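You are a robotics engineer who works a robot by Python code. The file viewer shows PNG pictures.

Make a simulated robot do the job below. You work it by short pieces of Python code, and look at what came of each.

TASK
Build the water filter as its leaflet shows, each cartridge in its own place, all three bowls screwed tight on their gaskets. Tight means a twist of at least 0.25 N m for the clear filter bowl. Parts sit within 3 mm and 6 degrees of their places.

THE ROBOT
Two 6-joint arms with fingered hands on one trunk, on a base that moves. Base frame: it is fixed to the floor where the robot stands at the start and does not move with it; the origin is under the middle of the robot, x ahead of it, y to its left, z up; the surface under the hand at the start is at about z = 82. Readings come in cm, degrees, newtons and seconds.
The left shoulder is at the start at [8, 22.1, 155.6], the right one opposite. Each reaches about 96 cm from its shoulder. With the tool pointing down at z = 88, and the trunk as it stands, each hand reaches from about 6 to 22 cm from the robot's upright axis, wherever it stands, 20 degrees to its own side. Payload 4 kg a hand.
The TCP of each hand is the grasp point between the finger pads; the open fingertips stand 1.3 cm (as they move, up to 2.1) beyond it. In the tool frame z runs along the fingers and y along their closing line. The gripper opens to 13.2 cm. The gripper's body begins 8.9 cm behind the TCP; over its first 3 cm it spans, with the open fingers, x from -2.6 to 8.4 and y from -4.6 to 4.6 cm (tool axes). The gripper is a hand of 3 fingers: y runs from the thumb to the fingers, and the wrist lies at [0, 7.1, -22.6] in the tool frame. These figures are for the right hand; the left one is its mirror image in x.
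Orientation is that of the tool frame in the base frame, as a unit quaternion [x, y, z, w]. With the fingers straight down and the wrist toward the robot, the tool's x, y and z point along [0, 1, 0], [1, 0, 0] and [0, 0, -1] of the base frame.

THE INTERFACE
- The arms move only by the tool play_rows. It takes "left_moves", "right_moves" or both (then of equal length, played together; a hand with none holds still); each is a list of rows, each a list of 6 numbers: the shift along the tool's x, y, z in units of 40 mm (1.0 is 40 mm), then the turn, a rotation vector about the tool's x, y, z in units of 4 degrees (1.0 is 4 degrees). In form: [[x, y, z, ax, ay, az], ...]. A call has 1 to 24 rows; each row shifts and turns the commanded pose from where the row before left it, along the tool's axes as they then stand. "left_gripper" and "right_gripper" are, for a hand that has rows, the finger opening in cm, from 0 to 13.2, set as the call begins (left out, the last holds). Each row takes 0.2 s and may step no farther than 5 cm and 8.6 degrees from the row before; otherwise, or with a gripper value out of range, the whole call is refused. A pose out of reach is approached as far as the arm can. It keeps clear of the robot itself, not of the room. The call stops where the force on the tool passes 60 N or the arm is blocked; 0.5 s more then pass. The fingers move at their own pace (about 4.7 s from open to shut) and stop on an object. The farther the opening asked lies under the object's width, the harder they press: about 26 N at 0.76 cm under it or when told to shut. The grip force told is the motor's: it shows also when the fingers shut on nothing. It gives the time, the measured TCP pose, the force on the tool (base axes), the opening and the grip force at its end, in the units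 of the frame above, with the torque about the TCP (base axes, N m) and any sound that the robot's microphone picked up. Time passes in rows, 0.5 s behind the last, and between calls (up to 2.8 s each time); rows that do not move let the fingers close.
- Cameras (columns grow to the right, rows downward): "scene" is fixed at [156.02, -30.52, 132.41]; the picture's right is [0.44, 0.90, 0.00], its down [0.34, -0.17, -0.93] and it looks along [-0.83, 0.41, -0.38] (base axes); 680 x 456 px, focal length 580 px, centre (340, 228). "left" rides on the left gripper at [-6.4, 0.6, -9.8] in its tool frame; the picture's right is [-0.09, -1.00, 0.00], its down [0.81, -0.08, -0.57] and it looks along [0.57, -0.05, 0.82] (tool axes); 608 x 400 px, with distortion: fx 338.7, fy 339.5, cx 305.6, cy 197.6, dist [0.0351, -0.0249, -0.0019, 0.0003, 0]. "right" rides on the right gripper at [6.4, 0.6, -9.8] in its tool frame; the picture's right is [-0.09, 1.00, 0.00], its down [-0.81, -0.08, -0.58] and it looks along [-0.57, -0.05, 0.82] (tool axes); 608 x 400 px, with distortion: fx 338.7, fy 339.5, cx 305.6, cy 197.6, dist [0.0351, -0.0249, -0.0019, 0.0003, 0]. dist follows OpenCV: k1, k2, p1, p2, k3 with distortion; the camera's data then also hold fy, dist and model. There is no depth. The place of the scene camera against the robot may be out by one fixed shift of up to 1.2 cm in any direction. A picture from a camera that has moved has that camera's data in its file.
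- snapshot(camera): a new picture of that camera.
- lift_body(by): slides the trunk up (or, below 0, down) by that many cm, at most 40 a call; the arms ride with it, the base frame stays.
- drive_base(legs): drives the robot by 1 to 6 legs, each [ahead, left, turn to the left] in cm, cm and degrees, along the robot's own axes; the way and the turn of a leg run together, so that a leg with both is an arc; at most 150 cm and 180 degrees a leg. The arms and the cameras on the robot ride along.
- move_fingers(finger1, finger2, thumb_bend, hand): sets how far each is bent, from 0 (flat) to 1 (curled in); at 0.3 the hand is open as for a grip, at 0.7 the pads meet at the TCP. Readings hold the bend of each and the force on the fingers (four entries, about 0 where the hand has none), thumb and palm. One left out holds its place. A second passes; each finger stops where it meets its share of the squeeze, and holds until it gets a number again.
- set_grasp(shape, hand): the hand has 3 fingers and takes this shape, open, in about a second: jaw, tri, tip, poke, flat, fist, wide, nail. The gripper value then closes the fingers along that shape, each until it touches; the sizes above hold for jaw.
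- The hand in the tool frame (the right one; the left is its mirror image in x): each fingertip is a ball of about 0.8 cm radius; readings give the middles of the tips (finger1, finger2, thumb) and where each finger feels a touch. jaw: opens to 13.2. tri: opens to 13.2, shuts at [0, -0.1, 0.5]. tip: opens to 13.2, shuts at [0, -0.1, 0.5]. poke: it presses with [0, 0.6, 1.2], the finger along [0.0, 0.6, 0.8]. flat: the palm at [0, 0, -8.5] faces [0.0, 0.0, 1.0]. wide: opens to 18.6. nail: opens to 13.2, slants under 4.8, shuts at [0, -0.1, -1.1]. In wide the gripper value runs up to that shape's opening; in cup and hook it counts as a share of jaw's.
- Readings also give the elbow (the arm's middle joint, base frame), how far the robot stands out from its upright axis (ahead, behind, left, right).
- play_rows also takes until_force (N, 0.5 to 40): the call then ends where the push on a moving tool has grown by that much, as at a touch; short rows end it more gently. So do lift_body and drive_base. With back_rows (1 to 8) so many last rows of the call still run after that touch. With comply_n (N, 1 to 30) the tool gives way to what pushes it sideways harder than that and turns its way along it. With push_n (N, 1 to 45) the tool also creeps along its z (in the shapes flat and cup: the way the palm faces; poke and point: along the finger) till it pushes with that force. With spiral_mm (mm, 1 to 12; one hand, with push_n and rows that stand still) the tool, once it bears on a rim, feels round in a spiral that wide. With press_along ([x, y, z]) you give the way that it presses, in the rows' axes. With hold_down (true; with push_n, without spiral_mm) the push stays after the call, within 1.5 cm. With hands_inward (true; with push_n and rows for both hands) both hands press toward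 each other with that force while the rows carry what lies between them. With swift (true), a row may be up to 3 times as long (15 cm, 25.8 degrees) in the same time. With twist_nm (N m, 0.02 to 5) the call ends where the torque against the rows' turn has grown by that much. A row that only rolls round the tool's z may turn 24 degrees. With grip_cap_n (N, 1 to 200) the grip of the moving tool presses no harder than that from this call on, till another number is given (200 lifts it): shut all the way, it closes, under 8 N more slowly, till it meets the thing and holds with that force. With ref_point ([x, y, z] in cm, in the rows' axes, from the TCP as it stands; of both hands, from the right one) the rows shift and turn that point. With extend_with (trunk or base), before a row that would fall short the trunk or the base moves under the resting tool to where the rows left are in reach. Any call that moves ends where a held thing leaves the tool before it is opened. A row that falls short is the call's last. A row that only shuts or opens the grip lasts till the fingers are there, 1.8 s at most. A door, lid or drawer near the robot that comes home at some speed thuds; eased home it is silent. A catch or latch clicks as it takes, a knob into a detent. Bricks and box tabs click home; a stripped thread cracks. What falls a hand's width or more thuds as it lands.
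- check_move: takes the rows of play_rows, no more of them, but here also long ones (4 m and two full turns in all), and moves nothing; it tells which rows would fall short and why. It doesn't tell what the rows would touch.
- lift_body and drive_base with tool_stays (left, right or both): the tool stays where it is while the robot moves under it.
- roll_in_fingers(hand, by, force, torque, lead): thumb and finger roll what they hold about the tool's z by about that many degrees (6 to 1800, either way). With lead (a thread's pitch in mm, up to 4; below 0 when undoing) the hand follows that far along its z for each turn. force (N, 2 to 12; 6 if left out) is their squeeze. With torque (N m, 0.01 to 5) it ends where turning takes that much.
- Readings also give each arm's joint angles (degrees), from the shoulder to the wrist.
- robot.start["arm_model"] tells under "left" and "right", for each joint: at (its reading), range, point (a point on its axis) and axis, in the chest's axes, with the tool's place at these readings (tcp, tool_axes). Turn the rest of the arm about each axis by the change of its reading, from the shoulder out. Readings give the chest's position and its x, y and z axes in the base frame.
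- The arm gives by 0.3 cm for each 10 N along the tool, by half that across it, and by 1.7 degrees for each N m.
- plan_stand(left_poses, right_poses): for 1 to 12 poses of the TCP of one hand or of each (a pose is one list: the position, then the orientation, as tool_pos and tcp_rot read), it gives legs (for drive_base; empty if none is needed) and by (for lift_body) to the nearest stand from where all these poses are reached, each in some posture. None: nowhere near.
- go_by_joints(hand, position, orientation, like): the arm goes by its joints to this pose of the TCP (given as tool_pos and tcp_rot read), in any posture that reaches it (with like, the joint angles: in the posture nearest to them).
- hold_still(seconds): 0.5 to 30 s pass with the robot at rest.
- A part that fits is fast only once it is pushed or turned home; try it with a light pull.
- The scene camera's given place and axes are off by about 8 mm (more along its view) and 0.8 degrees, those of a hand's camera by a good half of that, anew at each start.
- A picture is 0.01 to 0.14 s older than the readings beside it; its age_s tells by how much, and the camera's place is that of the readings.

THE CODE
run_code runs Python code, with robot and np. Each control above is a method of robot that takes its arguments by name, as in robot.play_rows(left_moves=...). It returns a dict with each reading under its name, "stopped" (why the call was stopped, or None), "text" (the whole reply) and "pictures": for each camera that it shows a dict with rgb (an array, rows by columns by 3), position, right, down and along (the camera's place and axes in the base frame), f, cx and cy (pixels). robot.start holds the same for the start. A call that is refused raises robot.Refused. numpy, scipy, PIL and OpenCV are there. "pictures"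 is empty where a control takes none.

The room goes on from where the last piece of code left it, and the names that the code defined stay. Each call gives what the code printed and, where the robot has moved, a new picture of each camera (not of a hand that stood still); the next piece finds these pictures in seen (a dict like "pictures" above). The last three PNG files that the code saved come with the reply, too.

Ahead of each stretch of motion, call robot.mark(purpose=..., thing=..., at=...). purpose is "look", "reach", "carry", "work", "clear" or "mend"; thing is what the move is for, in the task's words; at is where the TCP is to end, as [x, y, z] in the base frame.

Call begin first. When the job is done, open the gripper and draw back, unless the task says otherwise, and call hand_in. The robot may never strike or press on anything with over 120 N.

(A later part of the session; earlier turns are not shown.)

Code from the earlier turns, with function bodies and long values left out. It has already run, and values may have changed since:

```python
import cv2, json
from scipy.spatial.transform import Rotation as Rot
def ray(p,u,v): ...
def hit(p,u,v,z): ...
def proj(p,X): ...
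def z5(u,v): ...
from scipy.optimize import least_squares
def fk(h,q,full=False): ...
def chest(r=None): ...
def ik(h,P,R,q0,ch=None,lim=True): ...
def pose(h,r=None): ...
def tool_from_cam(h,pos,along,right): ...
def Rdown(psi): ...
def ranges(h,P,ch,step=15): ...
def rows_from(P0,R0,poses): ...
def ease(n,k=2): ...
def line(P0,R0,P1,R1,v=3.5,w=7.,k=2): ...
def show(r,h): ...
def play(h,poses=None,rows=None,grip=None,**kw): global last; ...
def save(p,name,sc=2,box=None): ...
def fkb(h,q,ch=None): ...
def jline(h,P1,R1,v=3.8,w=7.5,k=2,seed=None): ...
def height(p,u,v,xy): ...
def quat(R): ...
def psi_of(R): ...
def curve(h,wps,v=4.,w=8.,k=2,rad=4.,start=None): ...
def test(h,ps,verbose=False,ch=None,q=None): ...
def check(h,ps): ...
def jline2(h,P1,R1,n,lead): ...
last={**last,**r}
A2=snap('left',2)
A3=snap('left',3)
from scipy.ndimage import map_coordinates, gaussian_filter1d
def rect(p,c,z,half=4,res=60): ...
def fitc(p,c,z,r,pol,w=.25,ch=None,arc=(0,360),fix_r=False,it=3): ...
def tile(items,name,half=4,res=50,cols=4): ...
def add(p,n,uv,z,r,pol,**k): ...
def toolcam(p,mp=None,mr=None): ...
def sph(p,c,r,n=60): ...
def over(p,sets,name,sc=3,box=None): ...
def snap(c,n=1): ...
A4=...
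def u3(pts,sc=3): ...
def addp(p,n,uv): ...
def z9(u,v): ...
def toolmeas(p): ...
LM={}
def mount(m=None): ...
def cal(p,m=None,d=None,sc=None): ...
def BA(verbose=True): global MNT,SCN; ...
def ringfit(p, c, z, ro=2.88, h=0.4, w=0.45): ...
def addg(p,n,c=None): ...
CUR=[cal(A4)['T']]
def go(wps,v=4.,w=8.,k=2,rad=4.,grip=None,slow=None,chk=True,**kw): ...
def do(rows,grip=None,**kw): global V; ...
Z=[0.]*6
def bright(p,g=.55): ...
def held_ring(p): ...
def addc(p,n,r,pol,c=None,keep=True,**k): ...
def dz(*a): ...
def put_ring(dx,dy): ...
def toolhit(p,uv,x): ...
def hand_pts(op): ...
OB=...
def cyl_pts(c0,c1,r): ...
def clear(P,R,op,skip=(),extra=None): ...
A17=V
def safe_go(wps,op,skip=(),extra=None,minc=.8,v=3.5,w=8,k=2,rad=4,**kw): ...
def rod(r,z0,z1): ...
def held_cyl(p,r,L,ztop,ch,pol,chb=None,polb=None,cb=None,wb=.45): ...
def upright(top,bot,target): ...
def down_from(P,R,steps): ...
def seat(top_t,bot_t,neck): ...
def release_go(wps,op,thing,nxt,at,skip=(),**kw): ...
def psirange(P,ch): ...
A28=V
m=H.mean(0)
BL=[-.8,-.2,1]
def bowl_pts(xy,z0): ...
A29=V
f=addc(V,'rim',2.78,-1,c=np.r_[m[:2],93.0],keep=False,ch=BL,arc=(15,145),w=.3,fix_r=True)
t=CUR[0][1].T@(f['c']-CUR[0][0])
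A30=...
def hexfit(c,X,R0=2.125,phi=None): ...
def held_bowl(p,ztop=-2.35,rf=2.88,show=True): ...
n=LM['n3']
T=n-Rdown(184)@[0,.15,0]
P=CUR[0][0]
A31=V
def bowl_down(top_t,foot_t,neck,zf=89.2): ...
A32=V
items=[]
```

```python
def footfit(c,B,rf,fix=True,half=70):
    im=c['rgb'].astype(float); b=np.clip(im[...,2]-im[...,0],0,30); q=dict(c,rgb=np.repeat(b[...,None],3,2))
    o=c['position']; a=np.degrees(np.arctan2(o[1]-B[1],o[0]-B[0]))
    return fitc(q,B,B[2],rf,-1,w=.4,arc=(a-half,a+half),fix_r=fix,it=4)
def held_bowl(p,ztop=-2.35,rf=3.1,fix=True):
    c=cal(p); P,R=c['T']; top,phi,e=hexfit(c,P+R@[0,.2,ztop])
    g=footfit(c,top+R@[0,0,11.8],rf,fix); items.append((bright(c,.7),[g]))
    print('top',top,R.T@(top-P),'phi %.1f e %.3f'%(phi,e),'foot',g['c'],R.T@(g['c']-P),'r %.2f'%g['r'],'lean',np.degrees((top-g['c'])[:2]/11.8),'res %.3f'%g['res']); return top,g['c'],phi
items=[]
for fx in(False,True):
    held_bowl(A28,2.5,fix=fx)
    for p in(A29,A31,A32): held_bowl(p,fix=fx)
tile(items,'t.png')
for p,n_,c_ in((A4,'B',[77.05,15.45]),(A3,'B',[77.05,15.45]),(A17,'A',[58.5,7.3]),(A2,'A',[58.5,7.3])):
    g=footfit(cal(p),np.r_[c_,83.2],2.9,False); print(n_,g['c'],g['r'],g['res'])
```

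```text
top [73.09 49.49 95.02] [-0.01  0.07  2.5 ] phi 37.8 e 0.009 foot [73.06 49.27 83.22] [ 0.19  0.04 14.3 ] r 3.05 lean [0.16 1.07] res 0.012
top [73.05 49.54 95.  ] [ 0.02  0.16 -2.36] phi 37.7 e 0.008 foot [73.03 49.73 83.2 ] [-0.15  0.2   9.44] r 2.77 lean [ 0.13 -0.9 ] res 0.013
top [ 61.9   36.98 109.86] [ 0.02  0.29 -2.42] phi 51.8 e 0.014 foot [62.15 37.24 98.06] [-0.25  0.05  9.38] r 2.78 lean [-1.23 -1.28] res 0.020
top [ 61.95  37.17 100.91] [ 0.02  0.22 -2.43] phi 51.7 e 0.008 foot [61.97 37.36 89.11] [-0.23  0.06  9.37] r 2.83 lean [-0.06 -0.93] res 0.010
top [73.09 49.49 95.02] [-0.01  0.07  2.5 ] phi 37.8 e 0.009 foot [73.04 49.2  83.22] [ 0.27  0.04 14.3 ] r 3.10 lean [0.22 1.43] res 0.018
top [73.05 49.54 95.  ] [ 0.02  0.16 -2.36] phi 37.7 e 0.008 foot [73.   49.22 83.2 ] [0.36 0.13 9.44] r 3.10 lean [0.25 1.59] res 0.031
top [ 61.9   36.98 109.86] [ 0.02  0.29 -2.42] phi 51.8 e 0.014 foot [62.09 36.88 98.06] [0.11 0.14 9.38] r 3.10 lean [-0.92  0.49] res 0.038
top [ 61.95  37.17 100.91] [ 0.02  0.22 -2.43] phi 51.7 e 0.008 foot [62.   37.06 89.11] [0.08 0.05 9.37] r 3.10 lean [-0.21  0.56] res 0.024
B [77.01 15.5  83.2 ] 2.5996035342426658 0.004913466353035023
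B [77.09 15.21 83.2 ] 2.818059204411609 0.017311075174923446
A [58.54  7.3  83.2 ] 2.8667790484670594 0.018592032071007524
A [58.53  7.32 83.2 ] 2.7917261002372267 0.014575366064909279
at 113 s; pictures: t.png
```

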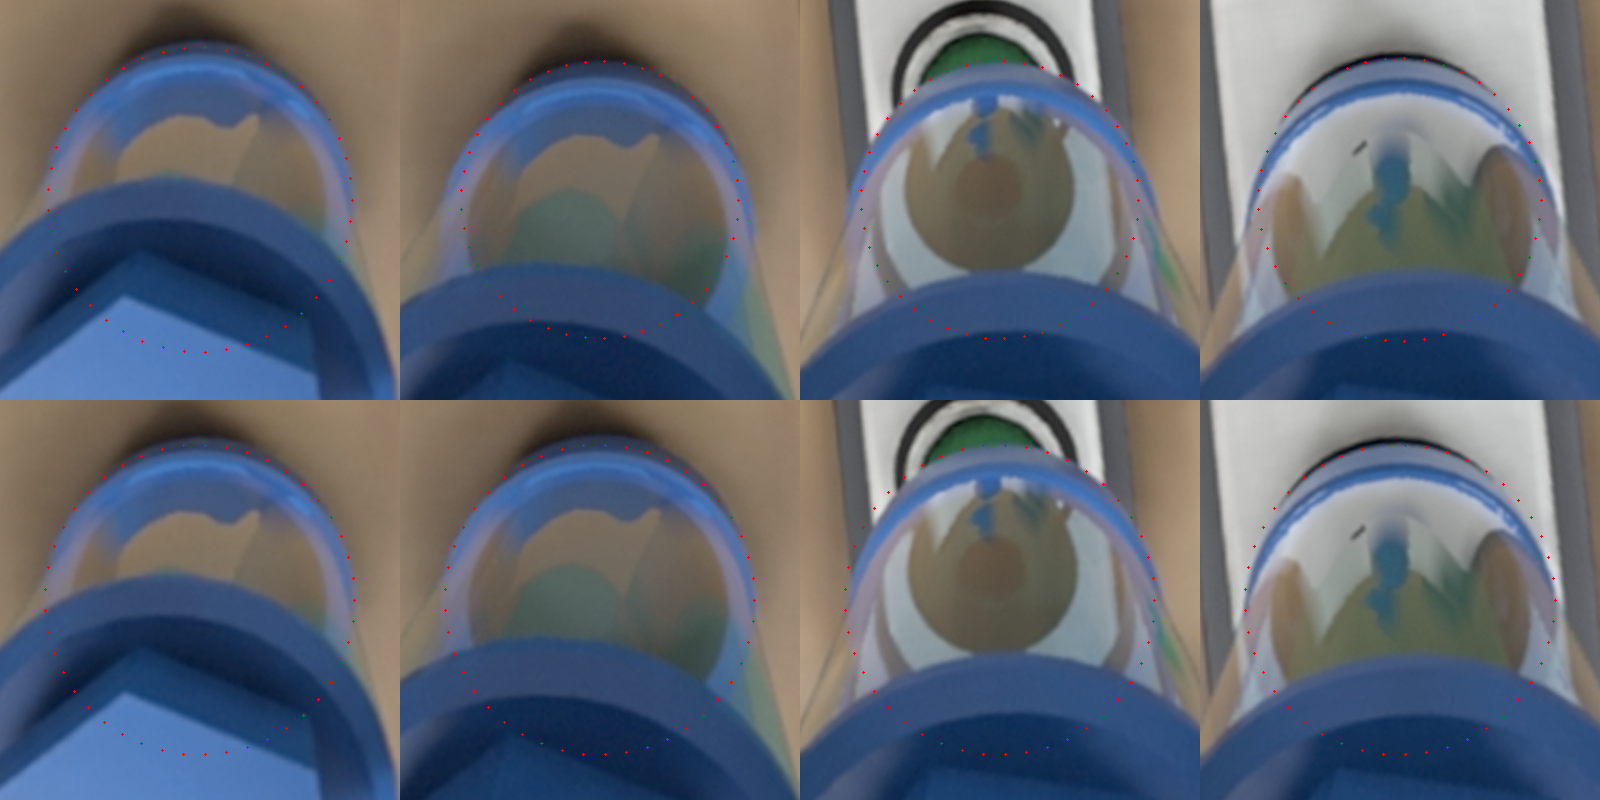

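```python
P,R=CUR[0]; P1=P+[-.09,-.02,-.15]
ps=[(P1,R)]+down_from(P1,R,[.12]*14)
r=do(rows_from(*CUR[0],ps),until_force=4); A33=V
items=[]; top,bot,phi=held_bowl(V,rf=2.94)
save(snap('scene',3),'s.png',9,(390,140,480,240))
```

```text
t 116.1 stopped stopped in row 11 (left hand): the force on the tool changed by as much as was asked; the commanded pose now lies on the row's line, as far along as the tool got | [62.13 37.06 97.62] z [-0.01 -0.01 -1.  ] psi -176.0 F [-0.9, -0.8, -0.6] T [-0.01, 0.01, -0.01] open 4.75 grip 20.1 ff [10.1, 10.1, 0.0, 0.0, 18.9, 0.1] q [22.1, 1.4, 0.0, 98.5, 13.1, -62.6, 159.9]
  est [62.13 37.08 97.55] tips [[-1.2, 3.13, 0.44], [1.18, 3.26, 0.6], [0.04, -3.19, 0.39]] chest z 155.58
   {'left_touch': [[-0.99, 2.66, 0.46], [1.02, 2.67, 0.48], [-0.1, -2.61, 0.44]], "left joints allow a turn about the tool's z of": [100.0, -10.0], 'stopped in row 11 (left hand)': "the force on the tool changed by as much as was asked; the commanded pose now lies on the row's line, as far along as the tool got"}
top [61.95 37.05 99.99] [ 0.02  0.22 -2.43] phi 52.2 e 0.008 foot [61.95 37.1  88.19] [-0.07  0.06  9.37] r 2.94 lean [-0.04 -0.24] res 0.024
at 116 s; pictures: scene, left, s.png
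```

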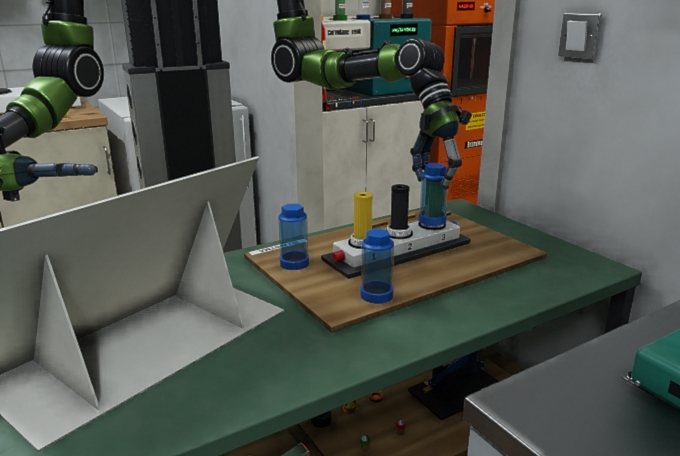

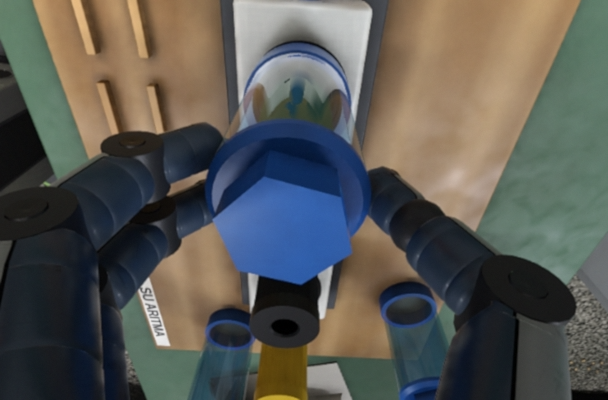

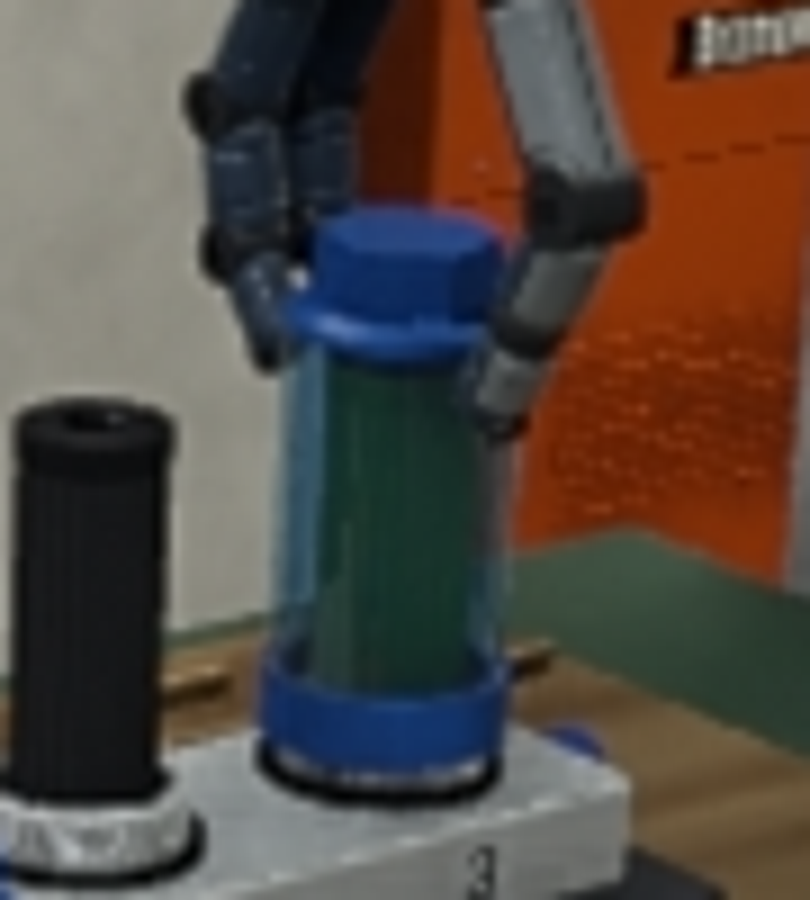

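```python
def about(P,R,axis_xy,deg,n,k=1):
    c=np.r_[axis_xy,P[2]]; out=[]
    for t in ease(n,k):
        D=Rot.from_rotvec([0,0,np.radians(deg*t)]).as_matrix(); out.append((c+D@(P-c),D@R))
    return out
def said(r): print([l for l in r['text'].split('\n') if not l.startswith(('left','right','t:','trunk','robot x','stands','chest'))])
ps=about(*CUR[0],[61.95,37.07],-96,13); rows=rows_from(*CUR[0],ps)
t=robot.check_move(left_moves=rows)['text']; print(t)
if t.startswith('every'):
    robot.mark(purpose='work',thing='clear filter bowl',at=[float(x) for x in ps[-1][0]])
    r=do(rows,push_n=5,twist_nm=.35); said(r)
    items=[]; top,bot,phi=held_bowl(V,rf=2.94)
    save(snap('scene',3),'s.png',9,(390,140,480,240))
```

```text
every row is in reach
left fingertips at the last pose, as now bent (base frame): [[63.2, 40.1, 97.0], [60.8, 40.2, 97.0], [61.8, 33.7, 97.0]]
t 119.3 stopped None | [61.97 36.97 97.41] z [-0.    0.02 -1.  ] psi 88.2 F [-0.9, -0.5, 4.6] T [-0.02, 0.03, 0.05] open 4.75 grip 20.6 ff [9.9, 9.9, 0.0, 0.0, 19.5, 0.0] q [26.6, 15.7, 0.0, 80.3, 36.8, -112.3, 71.0]
  est [61.92 37.02 97.43] tips [[-1.2, 3.13, 0.44], [1.18, 3.26, 0.6], [0.04, -3.19, 0.39]] chest z 155.58
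   {'left_touch': [[-0.88, 2.75, 0.52], [0.98, 2.54, 0.49], [-0.16, -2.54, 0.41]], "left joints allow a turn about the tool's z of": [0.0, -100.0]}
[]
top [61.91 37.2  99.89] [ 0.02  0.21 -2.46] phi 16.8 e 0.013 foot [61.97 37.19 88.1 ] [-0.08  0.03  9.34] r 2.94 lean [-0.29  0.04] res 0.009
at 119 s; pictures: scene, left, s.png
```

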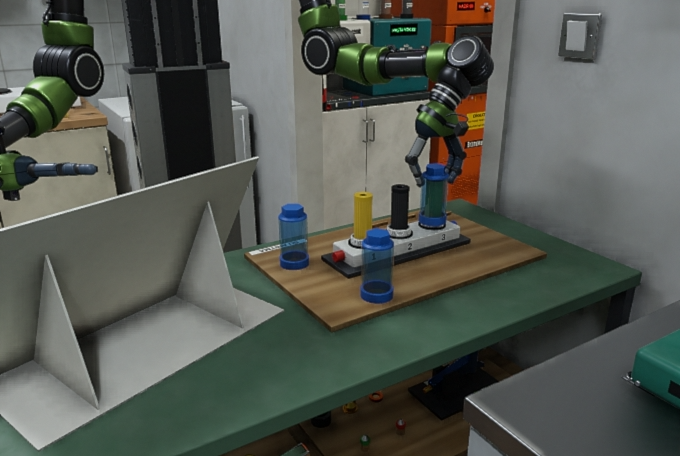

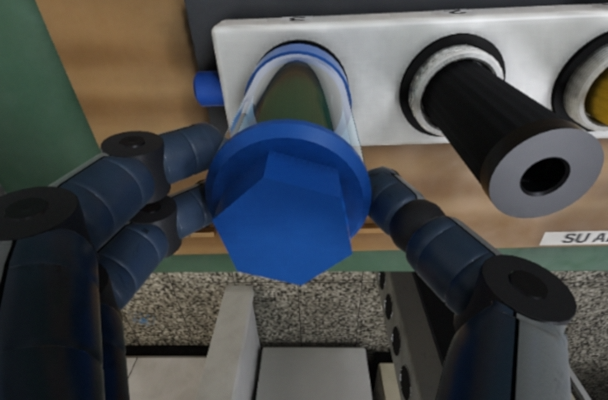

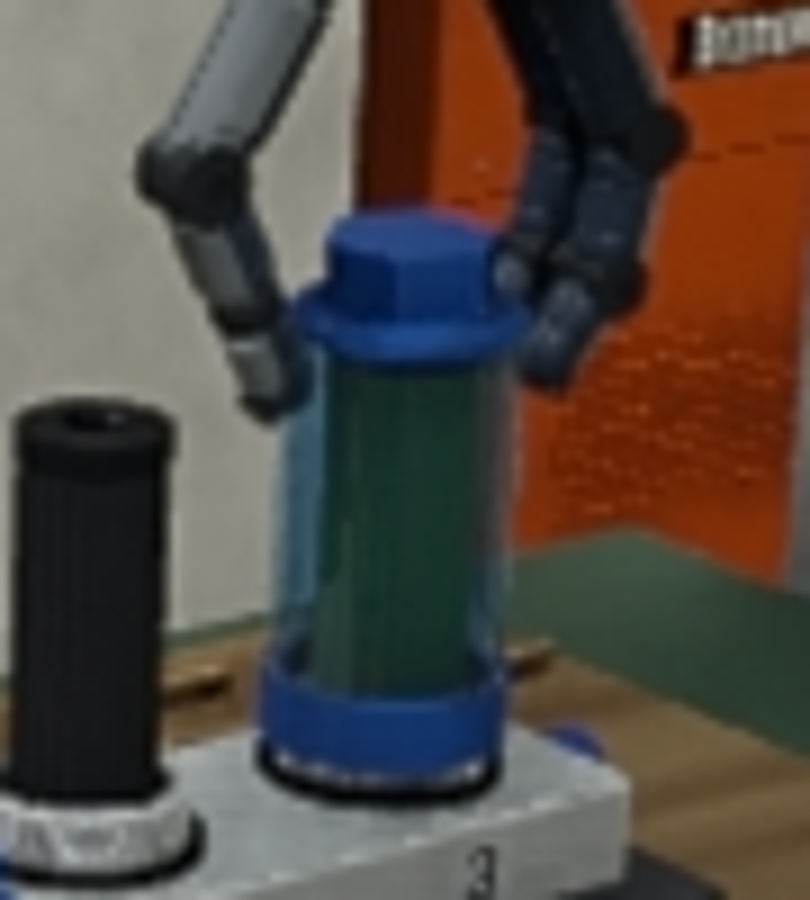

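```python
SS=snap('scene',3); cs=cal(SS); P,R=CUR[0]
Hh=hand_pts(4.75); over(SS,[np.vstack([sph(cs,P+R@h[:3],h[3],24) for h in Hh[[0,5,11,18,23,29,36,41,47]]])],'s.png',11,(390,130,480,230))
def sweep(n,z,ch,hi,lo,step=20):
    q=np.array([10,10,0,80,20,-70,150.]); Q=[];worst=0
    for psi in np.linspace(hi,lo,int((hi-lo)/step)+1):
        R=Rdown(psi); q,e=ik('left',np.r_[LM[n][:2],z]-R@[0,.2,0],R,q,ch); Q.append(q); worst=max(worst,e)
    Q=np.array(Q); return 'e%.1f el%3.0f w%4.0f j7 %4.0f..%3.0f'%(worst,Q[:,3].min(),Q[:,5].min(),Q[:,6].min(),Q[:,6].max())
for cx,cz in((4,158.5),(3,158.5),(2,158.5),(1,155.55),(0,155.55)):
    ch=(np.array([cx,-.1,cz]),np.eye(3))
    for z_ in(97.4,96.8,95.5): print(cx,cz,z_,'|',sweep('n1',z_,ch,160,-160),'|',sweep('n2',z_,ch,168,-152),'|',sweep('n3',z_,ch,177,-143))
```

```text
4 158.5 97.4 | e0.2 el 35 w-115 j7 -148..155 | e0.5 el 35 w-115 j7 -151..153 | e0.0 el 33 w-114 j7 -151..152
4 158.5 96.8 | e0.0 el 34 w-114 j7 -148..155 | e0.1 el 36 w-115 j7 -150..153 | e0.0 el 30 w-112 j7 -151..152
4 158.5 95.5 | e0.0 el 26 w-109 j7 -147..154 | e0.0 el 31 w-111 j7 -149..152 | e0.0 el 20 w-107 j7 -150..151
3 158.5 97.4 | e0.0 el 29 w-112 j7 -148..155 | e0.0 el 33 w-114 j7 -150..153 | e0.0 el 24 w-110 j7 -151..152
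3 158.5 96.8 | e0.0 el 24 w-110 j7 -148..155 | e0.0 el 30 w-112 j7 -150..153 | e0.0 el 18 w-108 j7 -151..152
3 158.5 95.5 | e8.9 el  2 w-104 j7 -123..154 | e0.0 el 19 w-107 j7 -149..152 | e8.7 el  2 w-103 j7 -127..151
2 158.5 97.4 | e9.2 el  2 w-107 j7 -126..155 | e0.0 el 24 w-110 j7 -150..153 | e9.0 el  2 w-106 j7 -129..152
2 158.5 96.8 | e8.9 el  2 w-105 j7 -125..154 | e0.0 el 16 w-107 j7 -150..153 | e8.7 el  2 w-103 j7 -128..152
2 158.5 95.5 | e8.2 el  2 w-102 j7 -123..154 | e8.6 el  2 w-102 j7 -126..152 | e8.0 el  2 w-102 j7 -126..151
1 155.55 97.4 | e0.0 el 27 w-114 j7 -150..156 | e0.3 el 29 w-115 j7 -152..155 | e0.0 el 23 w-112 j7 -152..154
1 155.55 96.8 | e0.0 el 22 w-112 j7 -150..156 | e0.0 el 29 w-114 j7 -151..154 | e0.0 el 12 w-110 j7 -151..154
1 155.55 95.5 | e9.0 el  2 w-106 j7 -128..155 | e0.0 el 17 w-109 j7 -150..154 | e8.8 el  2 w-105 j7 -130..153
0 155.55 97.4 | e9.2 el  2 w-108 j7 -131..156 | e0.0 el 20 w-112 j7 -151..155 | e9.1 el  2 w-108 j7 -132..155
0 155.55 96.8 | e8.9 el  2 w-107 j7 -130..156 | e9.4 el  2 w-109 j7 -132..154 | e8.8 el  2 w-106 j7 -132..154
0 155.55 95.5 | e8.3 el  2 w-104 j7 -128..155 | e8.7 el  2 w-105 j7 -130..154 | e8.2 el  2 w-104 j7 -130..153
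at 119 s; pictures: s.png
```

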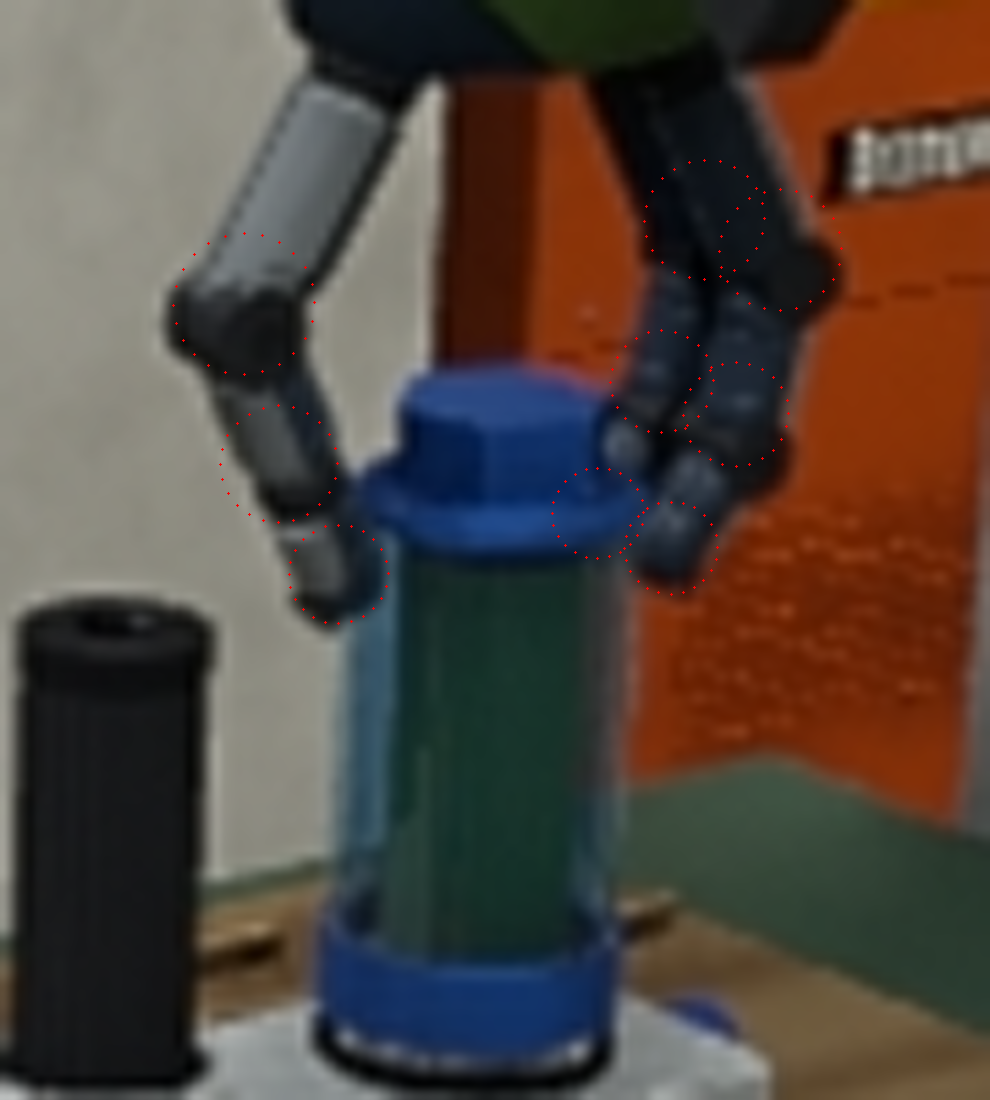

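```python
P=CUR[0][0]
robot.mark(purpose='work',thing='clear filter bowl',at=[float(x) for x in P])
play('left',rows=[Z],grip=6.4)
r=robot.drive_base(legs=[[-7.7,0,0]],tool_stays='left'); last={**last,**r}; show(r,'left'); print(r['robot x, y, heading'],r['chest position'],r['trunk travel left (down, up)'])
r=robot.lift_body(by=3.0,tool_stays='left'); last={**last,**r}; show(r,'left'); print(r['robot x, y, heading'],r['chest position'],r['trunk travel left (down, up)'])
V=snap('left',2); CUR[0]=cal(V)['T']; print(CUR[0][0])
items=[]; top,bot,phi=held_bowl(V,rf=2.94)
for z_ in(97.3,96.7): print(z_,'|',sweep('n1',z_,chest(),160,-160),'|',sweep('n2',z_,chest(),168,-152),'|',sweep('n3',z_,chest(),177,-143))
```

```text
t 120.9 stopped None | [61.96 36.97 97.41] z [-0.    0.02 -1.  ] psi 88.0 F [-0.2, 0.2, -0.5] T [0.03, 0.02, 0.03] open 6.32 grip 0.0 ff [0.0, 0.0, 0.0, 0.1, 0.0, 0.1] q [26.6, 15.6, 0.0, 80.4, 36.7, -112.4, 70.9]
t 123.3 stopped None | [61.99 36.99 97.38] z [-0.    0.02 -1.  ] psi 88.0 F [0.1, 0.5, 0.7] T [-0.01, 0.03, 0.01] open 6.35 grip 0.1 ff [0.0, 0.0, 0.1, 0.0, 0.1, 0.0] q [23.0, 28.0, 0.0, 61.7, 36.2, -105.2, 70.0]
[3.06, -0.08, 0.0] [3.65, -0.0, 155.59] [-80.8, 3.2]
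t 124.5 stopped None | [62.   36.99 97.39] z [-0.    0.02 -1.  ] psi 88.0 F [0.6, -0.7, -0.4] T [0.0, 0.0, 0.01] open 6.35 grip 0.1 ff [0.0, 0.0, 0.0, 0.0, 0.0, 0.1] q [22.9, 29.1, 0.0, 54.9, 35.5, -100.6, 66.6]
[3.06, -0.08, 0.0] [3.66, -0.03, 158.68] [-83.8, 0.2]
[62.08 36.98 97.41]
top [61.95 37.2  99.9 ] [ 0.15  0.26 -2.48] phi 16.5 e 0.017 foot [62.03 37.18 88.1 ] [0.02 0.03 9.31] r 2.94 lean [-0.43  0.1 ] res 0.015
97.3 | e0.0 el 33 w-114 j7 -148..155 | e0.1 el 35 w-115 j7 -150..153 | e0.0 el 29 w-112 j7 -151..152
96.7 | e0.0 el 29 w-112 j7 -148..155 | e0.0 el 34 w-114 j7 -150..153 | e0.0 el 26 w-110 j7 -151..152
at 125 s; pictures: scene, right, left
```

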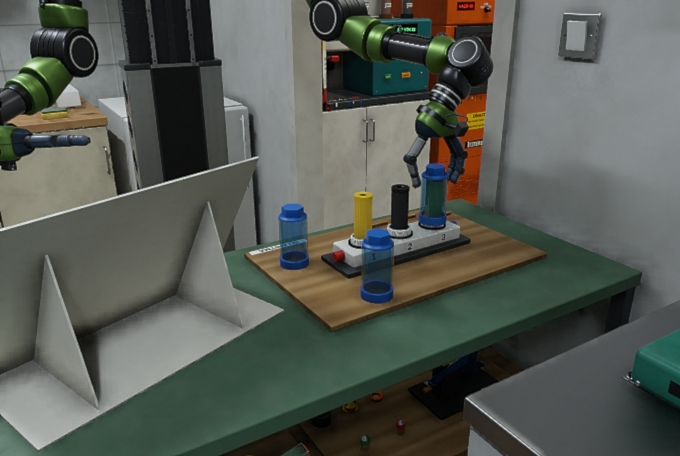

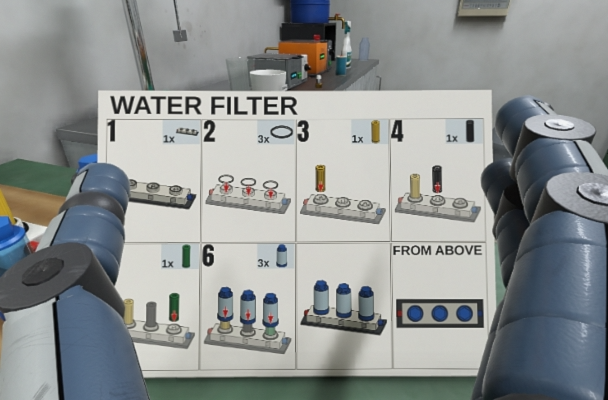

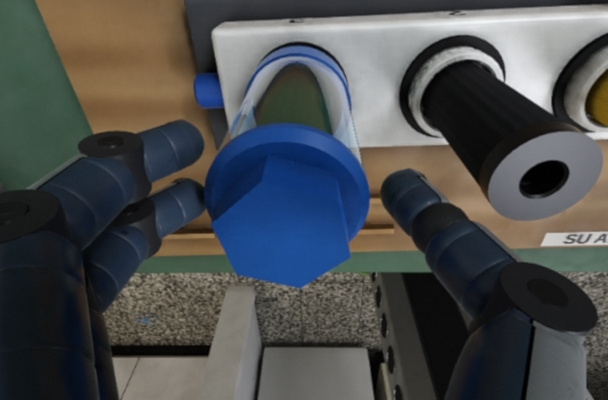

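```python
def bowl_ob(xy,top): return [(*xy,2.8,top-1.9),(*xy,2.45,top-1.4),(*xy,2.15,top)]
OB.pop('grn'); OB['C']=bowl_ob(LM['n3'][:2],99.9)
OFF=np.array([0,.2,0])
def roll_rows(deg,n,k=1): return [[0,0,0,0,0,float(x)] for x in np.diff(np.r_[0,ease(n,k)])*deg/4]
def regrip(axis,z,cap=22):
    R=Rdown(psi_of(CUR[0][1])); P=np.r_[axis,z]-R@OFF
    return do(rows_from(*CUR[0],[(P,R)])+[Z]*2,grip=4.0,grip_cap_n=cap)
def stroke(deg,n,tw=.35,push=5,k=1):
    rows=roll_rows(deg,n,k)
    t=robot.check_move(left_moves=rows)['text'].split('\n')[0]; assert t.startswith('every'),t
    r=do(rows,push_n=push,twist_nm=tw,ref_point=[0,.2,0]); said(r); return r
print(min((clear(np.r_[LM['n3'][:2],96.6]-Rdown(p)@OFF,Rdown(p),6.2,skip=('C','n3')) for p in range(-180,180,10)),key=lambda c:min(c.values())))
r=regrip([61.98,37.19],97.25)
items=[]; top,bot,phi=held_bowl(V,-2.6,rf=2.94)
r=stroke(238,22)
top,bot,phi=held_bowl(V,-2.6,rf=2.94); save(snap('scene',3),'s.png',9,(390,140,480,240))
```

```text
{'blk': 1.3, 'n2': 6.7, 'head': 8.2, 'port': 8.8}
t 125.7 stopped None | [61.8  37.04 97.21] z [ 0.  0. -1.] psi 87.9 F [0.3, -0.3, 0.4] T [0.06, 0.03, -0.06] open 4.82 grip 22.0 ff [7.8, 7.3, 0.1, 0.0, 15.5, 0.1] q [23.3, 29.1, 0.0, 54.5, 36.1, -100.6, 66.0]
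  est [61.95 36.99 97.17] tips [[-1.21, 3.26, 0.52], [1.15, 3.22, 0.52], [-0.04, -3.16, 0.27]] chest z 158.67
   {'left_mean force': [-0.31, 0.11, 0.54], 'left_touch': [[-0.97, 2.82, 0.45], [1.02, 2.77, 0.48], [-0.1, -2.58, 0.27]], 'right_mean force': [0.1, 0.08, 0.29], "left joints allow a turn about the tool's z of": [240.0, -100.0]}
top [61.97 37.19 99.84] [-0.02  0.22 -2.66] phi 16.3 e 0.013 foot [62.04 37.18 88.04] [-0.08  0.16  9.14] r 2.94 lean [-0.36  0.09] res 0.012
t 130.6 stopped None | [62.25 37.   97.13] z [-0. -0. -1.] psi -150.0 F [0.7, -3.0, 5.1] T [-0.02, 0.08, 0.02] open 4.79 grip 21.7 ff [10.8, 12.5, 0.1, 0.1, 22.0, 0.0] q [14.7, 12.5, 0.0, 78.7, -12.2, -52.9, -160.6]
  est [62.19 37.06 97.03] tips [[-1.21, 3.26, 0.52], [1.15, 3.22, 0.52], [-0.04, -3.16, 0.27]] chest z 158.5
   {'left_touch': [[-0.97, 2.84, 0.46], [0.94, 2.74, 0.52], [-0.12, -2.47, 0.28]], "left joints allow a turn about the tool's z of": [0.0, -340.0]}
[]
top [61.99 36.96 99.81] [-0.    0.23 -2.78] phi 19.7 e 0.008 foot [62.01 36.97 88.01] [-0.02  0.19  9.02] r 2.94 lean [-0.08 -0.05] res 0.015
at 131 s; pictures: scene, left, s.png
```

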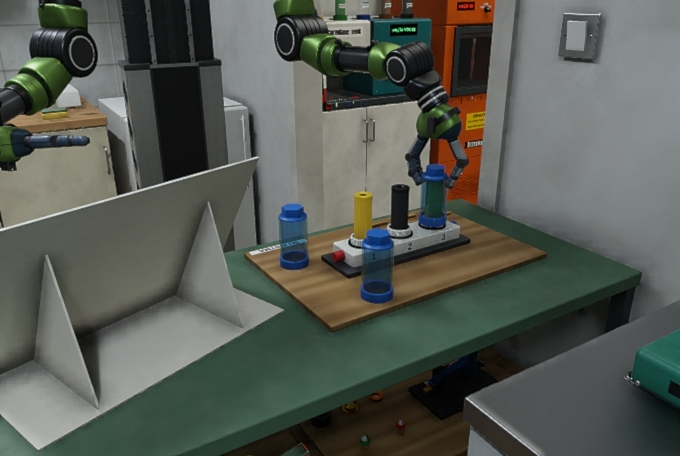

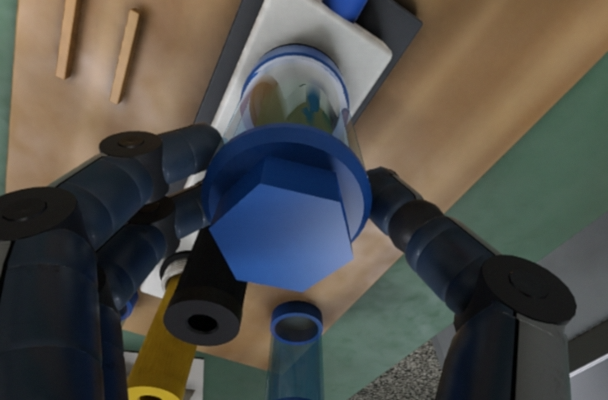

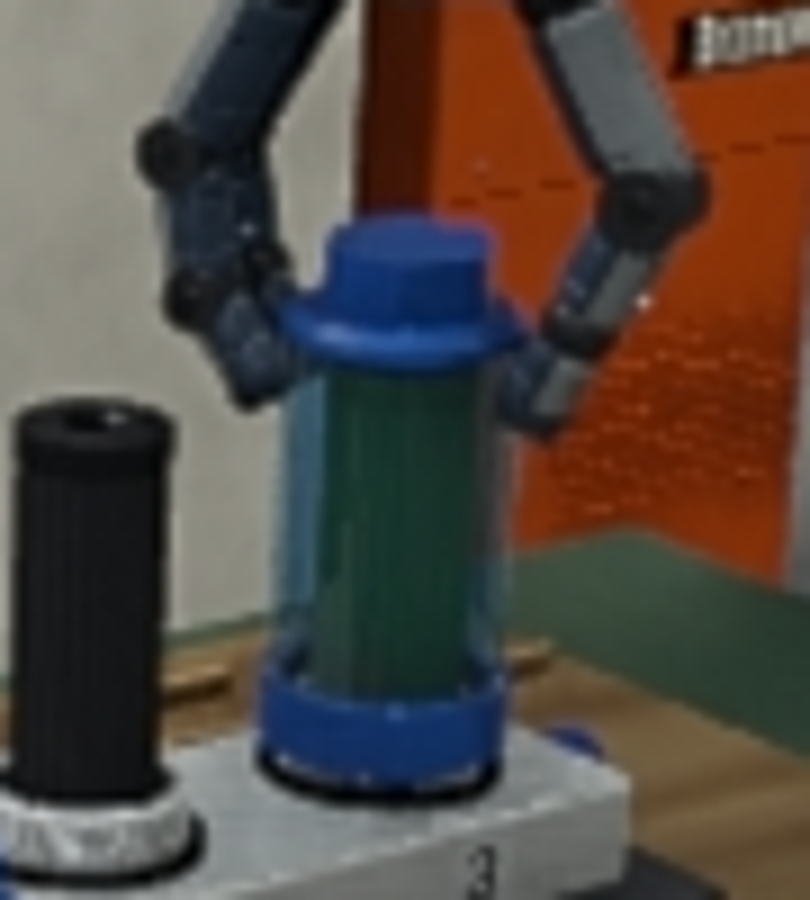

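```python
def scene_h(xy,zguess,SS=None):
    # height of the hex top from the scene camera: far edge against the background, and the collar's lower edge
    SS=SS or snap('scene',4); cs=cal(SS); im=SS['rgb'].astype(float); b=im[...,2]-.5*(im[...,0]+im[...,1])
    d=cs['position'][:2]-xy; a0=np.arctan2(d[1],d[0]); zs=np.arange(-1.2,1.2,.02); out=[]
    for rr,z0,sg in((2.78,zguess-1.95,1),(2.85,zguess-10.2,-1),(2.85,zguess-11.8,1)):
        I=0
        for a in a0+np.linspace(-.6,.6,13):
            uv=proj(cs,np.c_[np.tile(xy+rr*np.array([np.cos(a),np.sin(a)]),(len(zs),1)),z0+zs]); I=I+map_coordinates(b,[uv[:,1],uv[:,0]],order=3)
        G=np.clip(sg*np.gradient(I),0,None); j=G.argmax(); w=G*(abs(zs-zs[j])<.35); out.append(z0+(w*zs).sum()/w.sum())
    print('scene heights rim, collar top, foot',np.array(out)); return SS
def wind_back(deg,n=20,op=6.4):
    rows=[Z]+roll_rows(-deg,n,2)
    t=robot.check_move(left_moves=rows)['text'].split('\n')[0]; assert t.startswith('every'),t
    return do(rows,grip=op,ref_point=[0,.2,0])
scene_h(LM['n3'][:2],99.9,SS); scene_h(LM['n3'][:2],99.8)
r=wind_back(335)
items=[]; top,bot,phi=held_bowl(V,-2.8,rf=2.94)
```

```text
scene heights rim, collar top, foot [97.83 89.88 88.04]
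scene heights rim, collar top, foot [97.69 89.8  87.88]
t 136.9 stopped None | [62.04 37.19 96.74] z [ 0.   -0.01 -1.  ] psi -174.6 F [-0.8, -0.5, 0.2] T [0.03, 0.01, -0.01] open 6.44 grip 0.0 ff [0.1, 0.1, 0.1, 0.0, 0.1, 0.1] q [18.5, 12.4, 0.0, 78.5, 11.0, -52.1, 163.1]
  est [62.05 37.19 96.74] tips [[-1.12, 3.96, 0.44], [1.21, 3.98, 0.46], [0.01, -4.23, 0.37]] chest z 158.52
   {"left joints allow a turn about the tool's z of": [340.0, 0.0]}
top [61.89 37.01 99.8 ] [ 0.18  0.18 -3.06] phi 20.1 e 0.010 foot [61.9  37.03 88.  ] [0.11 0.16 8.74] r 2.94 lean [-0.06 -0.1 ] res 0.021
at 137 s; pictures: scene, left
```

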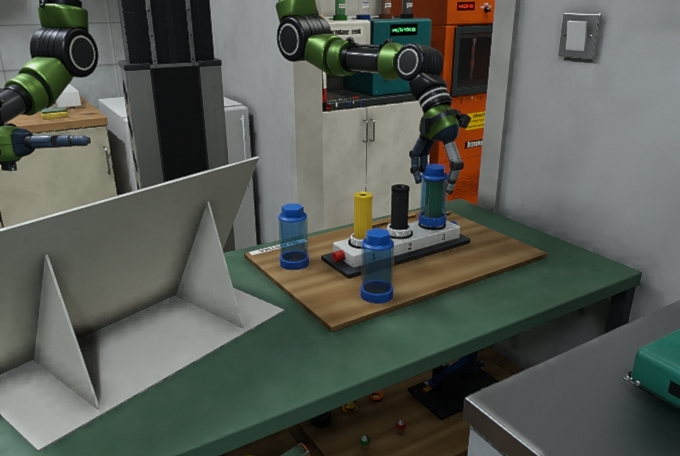

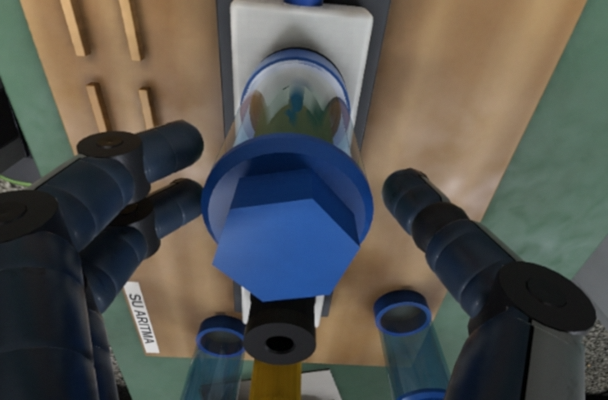

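```python
r=regrip([61.92,37.07],97.1)
r=stroke(335,24)
items=[]; top,bot,phi=held_bowl(V,-2.7,rf=2.94); SS=scene_h(LM['n3'][:2],99.6); save(SS,'s.png',9,(390,140,480,240))
```

```text
t 138.1 stopped None | [62.13 37.05 96.98] z [-0.    0.01 -1.  ] psi -174.7 F [-0.2, 0.0, 0.1] T [0.0, 0.06, -0.07] open 4.8 grip 21.3 ff [11.0, 10.2, 0.0, 0.0, 21.1, 0.0] q [18.1, 12.1, 0.0, 79.3, 10.3, -52.4, 163.6]
  est [62.06 37.05 96.9 ] tips [[-1.16, 3.22, 0.56], [1.12, 3.23, 0.49], [-0.01, -3.07, 0.23]] chest z 158.51
   {'left_mean force': [0.02, 0.2, -0.09], 'left_touch': [[-0.94, 2.71, 0.53], [1.03, 2.68, 0.53], [-0.04, -2.56, 0.31]], 'right_mean force': [-0.02, -0.03, 0.22], "left joints allow a turn about the tool's z of": [340.0, 0.0]}
t 143.4 stopped None | [62.18 37.13 96.78] z [-0.  0. -1.] psi -150.2 F [-0.7, 0.8, 5.0] T [-0.09, 0.1, 0.03] open 4.8 grip 22.5 ff [11.2, 11.5, 0.0, 0.0, 21.7, 0.0] q [14.4, 12.6, 0.0, 78.1, -12.7, -52.4, -160.4]
  est [62.19 37.09 96.7 ] tips [[-1.16, 3.22, 0.56], [1.12, 3.1, 0.53], [-0.01, -3.07, 0.23]] chest z 158.49
   {'left_touch': [[-0.91, 2.69, 0.48], [0.97, 2.61, 0.49], [0.0, -2.67, 0.29]], "left joints allow a turn about the tool's z of": [0.0, -340.0]}
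[]
top [62.03 37.02 99.59] [-0.02  0.16 -2.89] phi 45.2 e 0.010 foot [62.05 37.05 87.79] [0.01 0.15 8.91] r 2.94 lean [-0.09 -0.16] res 0.017
scene heights rim, collar top, foot [97.5  89.48 87.7 ]
at 143 s; pictures: scene, left, s.png
```

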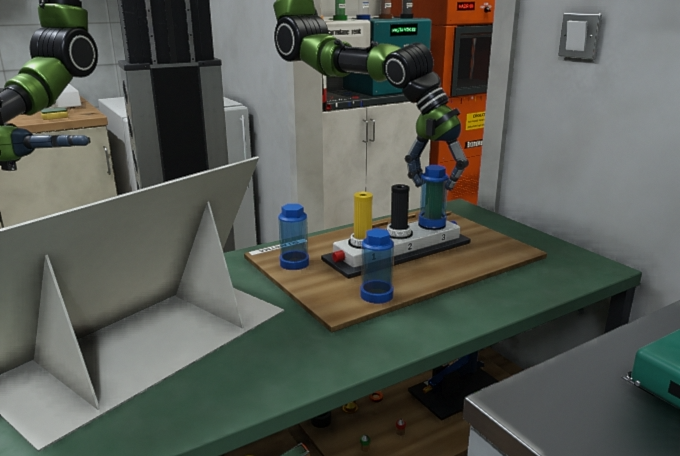

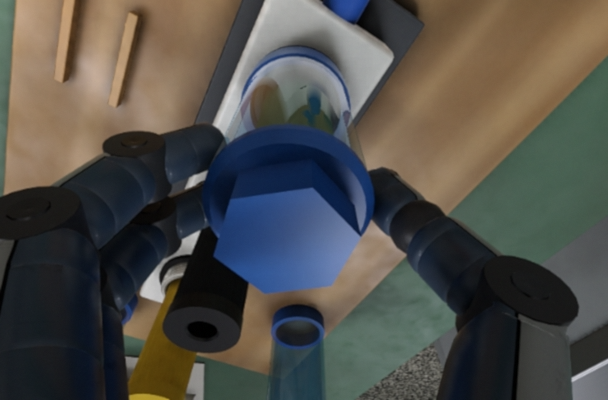

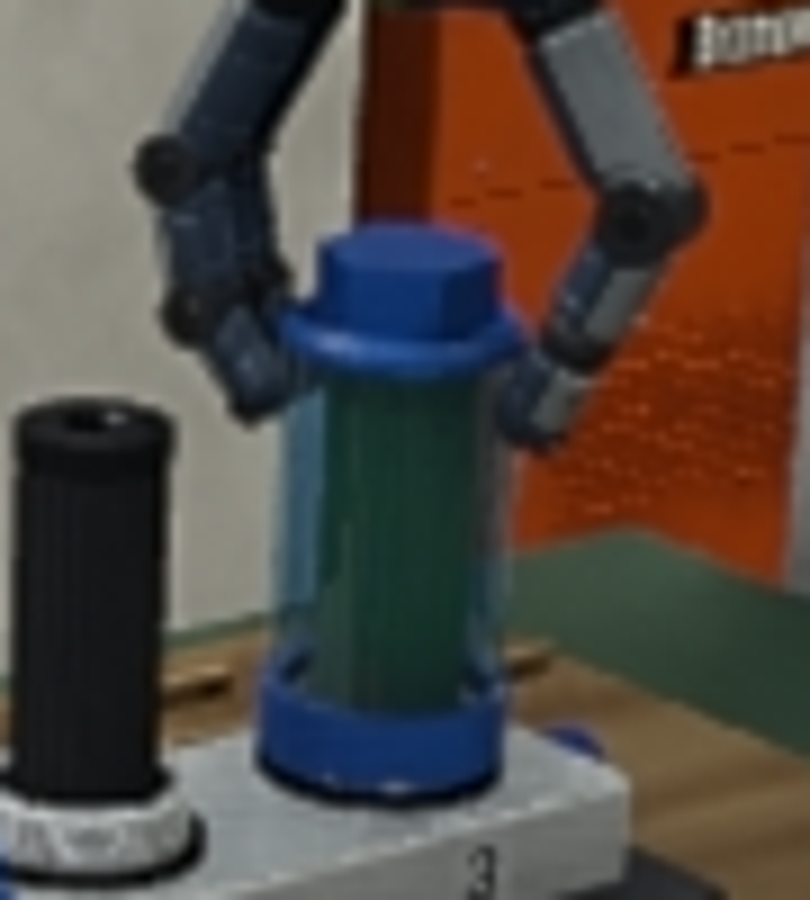

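```python
r=wind_back(335)
r=regrip([61.93,37.08],96.95,cap=9)
r=stroke(335,24,tw=.15,push=3)
items=[]; top,bot,phi=held_bowl(V,-2.7,rf=2.94); SS=scene_h(LM['n3'][:2],99.4); save(SS,'s.png',9,(390,140,480,240))
```

```text
t 149.8 stopped None | [62.31 37.05 96.48] z [ 0.  0. -1.] psi -175.1 F [0.1, 0.6, 0.3] T [0.0, 0.0, 0.0] open 6.32 grip 0.1 ff [0.1, 0.1, 0.0, 0.1, 0.1, 0.1] q [18.1, 12.3, 0.0, 78.1, 10.7, -51.4, 163.0]
  est [62.27 37.07 96.49] tips [[-1.18, 3.96, 0.53], [1.18, 3.98, 0.45], [0.06, -4.07, 0.41]] chest z 158.43
   {"left joints allow a turn about the tool's z of": [340.0, 0.0]}
t 151.0 stopped None | [61.98 37.02 96.85] z [-0.  0. -1.] psi -175.1 F [0.9, -1.0, -0.7] T [-0.04, 0.06, 0.0] open 4.88 grip 9.4 ff [1.7, 1.8, 0.1, 0.0, 3.5, 0.0] q [18.2, 12.0, 0.0, 79.1, 10.6, -52.2, 163.1]
  est [61.95 37.1  96.83] tips [[-1.19, 3.25, 0.52], [1.12, 3.06, 0.52], [0.05, -3.35, 0.38]] chest z 158.43
   {'left_mean force': [-0.3, 0.0, -0.25], 'left_touch': [[-0.91, 2.58, 0.51], [0.88, 2.5, 0.5], [0.07, -2.67, 0.51]], 'right_mean force': [0.1, -0.23, -0.14], "left joints allow a turn about the tool's z of": [340.0, 0.0]}
t 156.4 stopped None | [62.12 37.03 96.52] z [-0.01  0.   -1.  ] psi -150.3 F [1.2, -0.6, 3.1] T [-0.02, -0.01, 0.0] open 4.88 grip 8.9 ff [4.1, 4.6, 0.0, 0.0, 9.8, 0.0] q [14.4, 12.4, 0.0, 78.2, -12.6, -52.3, -160.5]
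  est [62.08 37.03 96.51] tips [[-1.2, 3.12, 0.54], [1.12, 3.06, 0.52], [-0.04, -3.35, 0.44]] chest z 158.45
   {'left_touch': [[-0.91, 2.64, 0.49], [0.93, 2.52, 0.44], [-0.03, -2.7, 0.38]], "left joints allow a turn about the tool's z of": [0.0, -340.0]}
[]
top [62.04 37.01 99.41] [-0.02  0.05 -2.9 ] phi 10.0 e 0.009 foot [62.03 37.02 87.61] [0.04 0.02 8.9 ] r 2.94 lean [ 0.05 -0.04] res 0.014
scene heights rim, collar top, foot [97.33 89.38 87.46]
at 156 s; pictures: scene, s.png
```

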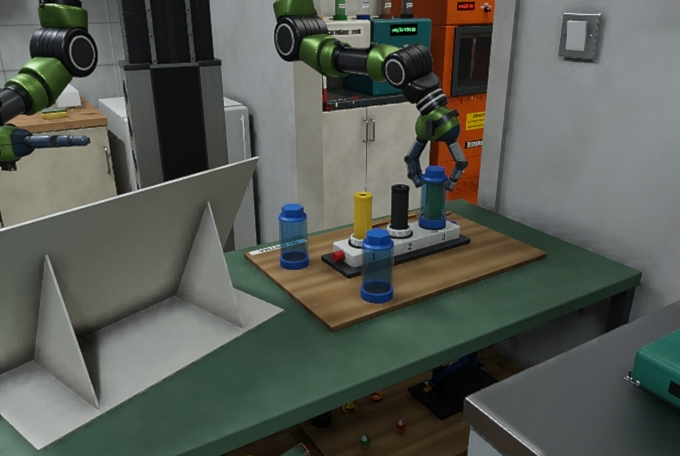

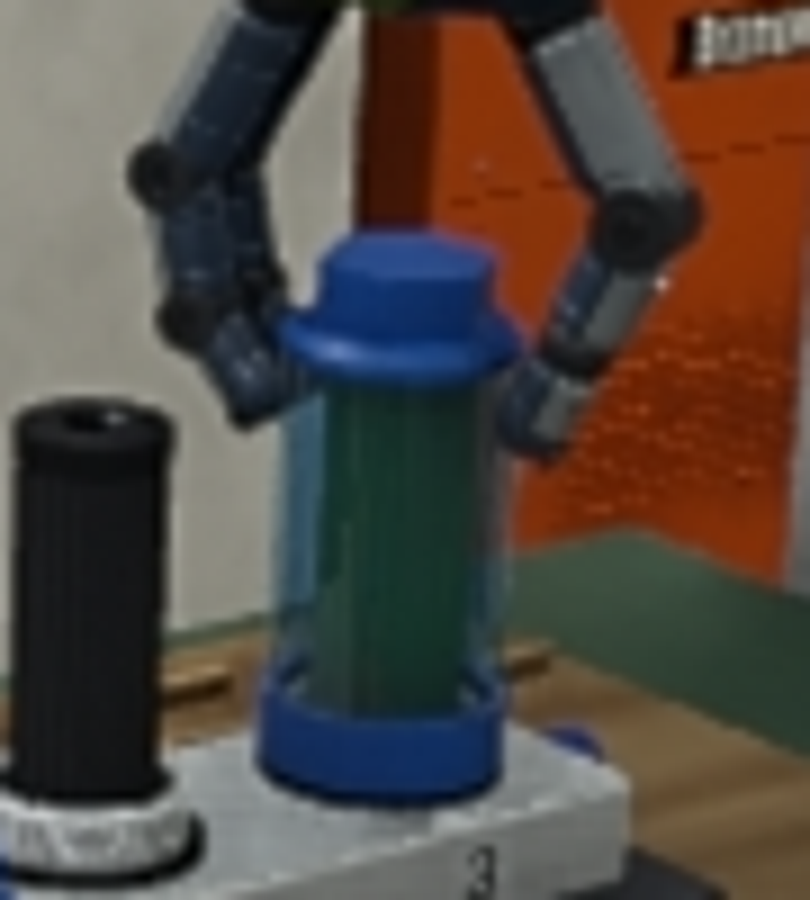

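```python
r=wind_back(335)
r=regrip([61.96,37.08],96.8,cap=9)
r=stroke(335,24,tw=.15,push=3)
items=[]; top,bot,phi=held_bowl(V,-2.7,rf=2.94); SS=scene_h(LM['n3'][:2],99.25); save(SS,'s.png',9,(390,140,480,240))
```

```text
t 162.3 stopped None | [61.99 37.18 96.43] z [-0. -0. -1.] psi -175.1 F [0.1, -0.1, 0.7] T [-0.01, 0.01, -0.01] open 6.31 grip 0.1 ff [0.1, 0.0, 0.1, 0.0, 0.0, 0.1] q [18.4, 12.3, 0.0, 78.1, 11.2, -51.8, 162.6]
  est [62.03 37.09 96.4 ] tips [[-1.18, 4.06, 0.49], [1.18, 4.0, 0.48], [0.02, -4.11, 0.33]] chest z 158.45
   {"left joints allow a turn about the tool's z of": [340.0, 0.0]}
t 163.4 stopped None | [62.02 37.08 96.7 ] z [-0.    0.01 -1.  ] psi -175.2 F [0.0, -0.3, 0.6] T [0.02, 0.01, 0.01] open 4.77 grip 9.2 ff [3.2, 2.8, 0.0, 0.1, 6.3, 0.0] q [18.1, 12.2, 0.0, 78.7, 10.5, -52.0, 163.0]
  est [62.02 37.11 96.75] tips [[-1.26, 3.3, 0.66], [1.18, 3.27, 0.44], [-0.06, -3.19, 0.34]] chest z 158.45
   {'left_mean force': [-0.2, 0.0, -0.05], 'left_touch': [[-0.94, 2.7, 0.53], [0.91, 2.7, 0.46], [-0.02, -2.52, 0.43]], 'right_mean force': [0.12, 0.01, -0.23], "left joints allow a turn about the tool's z of": [340.0, 0.0]}
t 165.7 stopped stopped in row 10 (left hand): the torque grew by the amount asked; the commanded pose is now the measured one | [61.96 36.77 96.56] z [ 0.01  0.   -1.  ] psi 79.9 F [1.6, 2.1, -1.1] T [0.0, 0.02, -0.32] open 4.76 grip 8.9 ff [6.0, 4.5, 0.0, 0.1, 7.7, 0.0] q [22.8, 31.2, 0.0, 49.9, 33.6, -102.5, 57.9]
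  est [62.   36.85 96.64] tips [[-1.14, 3.19, 0.52], [1.18, 3.27, 0.44], [-0.06, -3.19, 0.34]] chest z 158.52
   {'left_touch': [[-0.91, 2.66, 0.49], [0.91, 2.87, 0.44], [0.0, -2.54, 0.41]], "left joints allow a turn about the tool's z of": [230.0, -110.0], 'stopped in row 10 (left hand)': 'the torque grew by the amount asked; the commanded pose is now the measured one'}
['stopped in row 10 (left hand): the torque grew by the amount asked; the commanded pose is now the measured one']
top [61.89 37.12 99.42] [ 0.13  0.26 -2.78] phi 23.8 e 0.014 foot [61.96 37.05 87.62] [0.16 0.15 9.02] r 2.94 lean [-0.35  0.31] res 0.009
scene heights rim, collar top, foot [97.24 89.35 87.43]
at 166 s; pictures: scene, left, s.png
```

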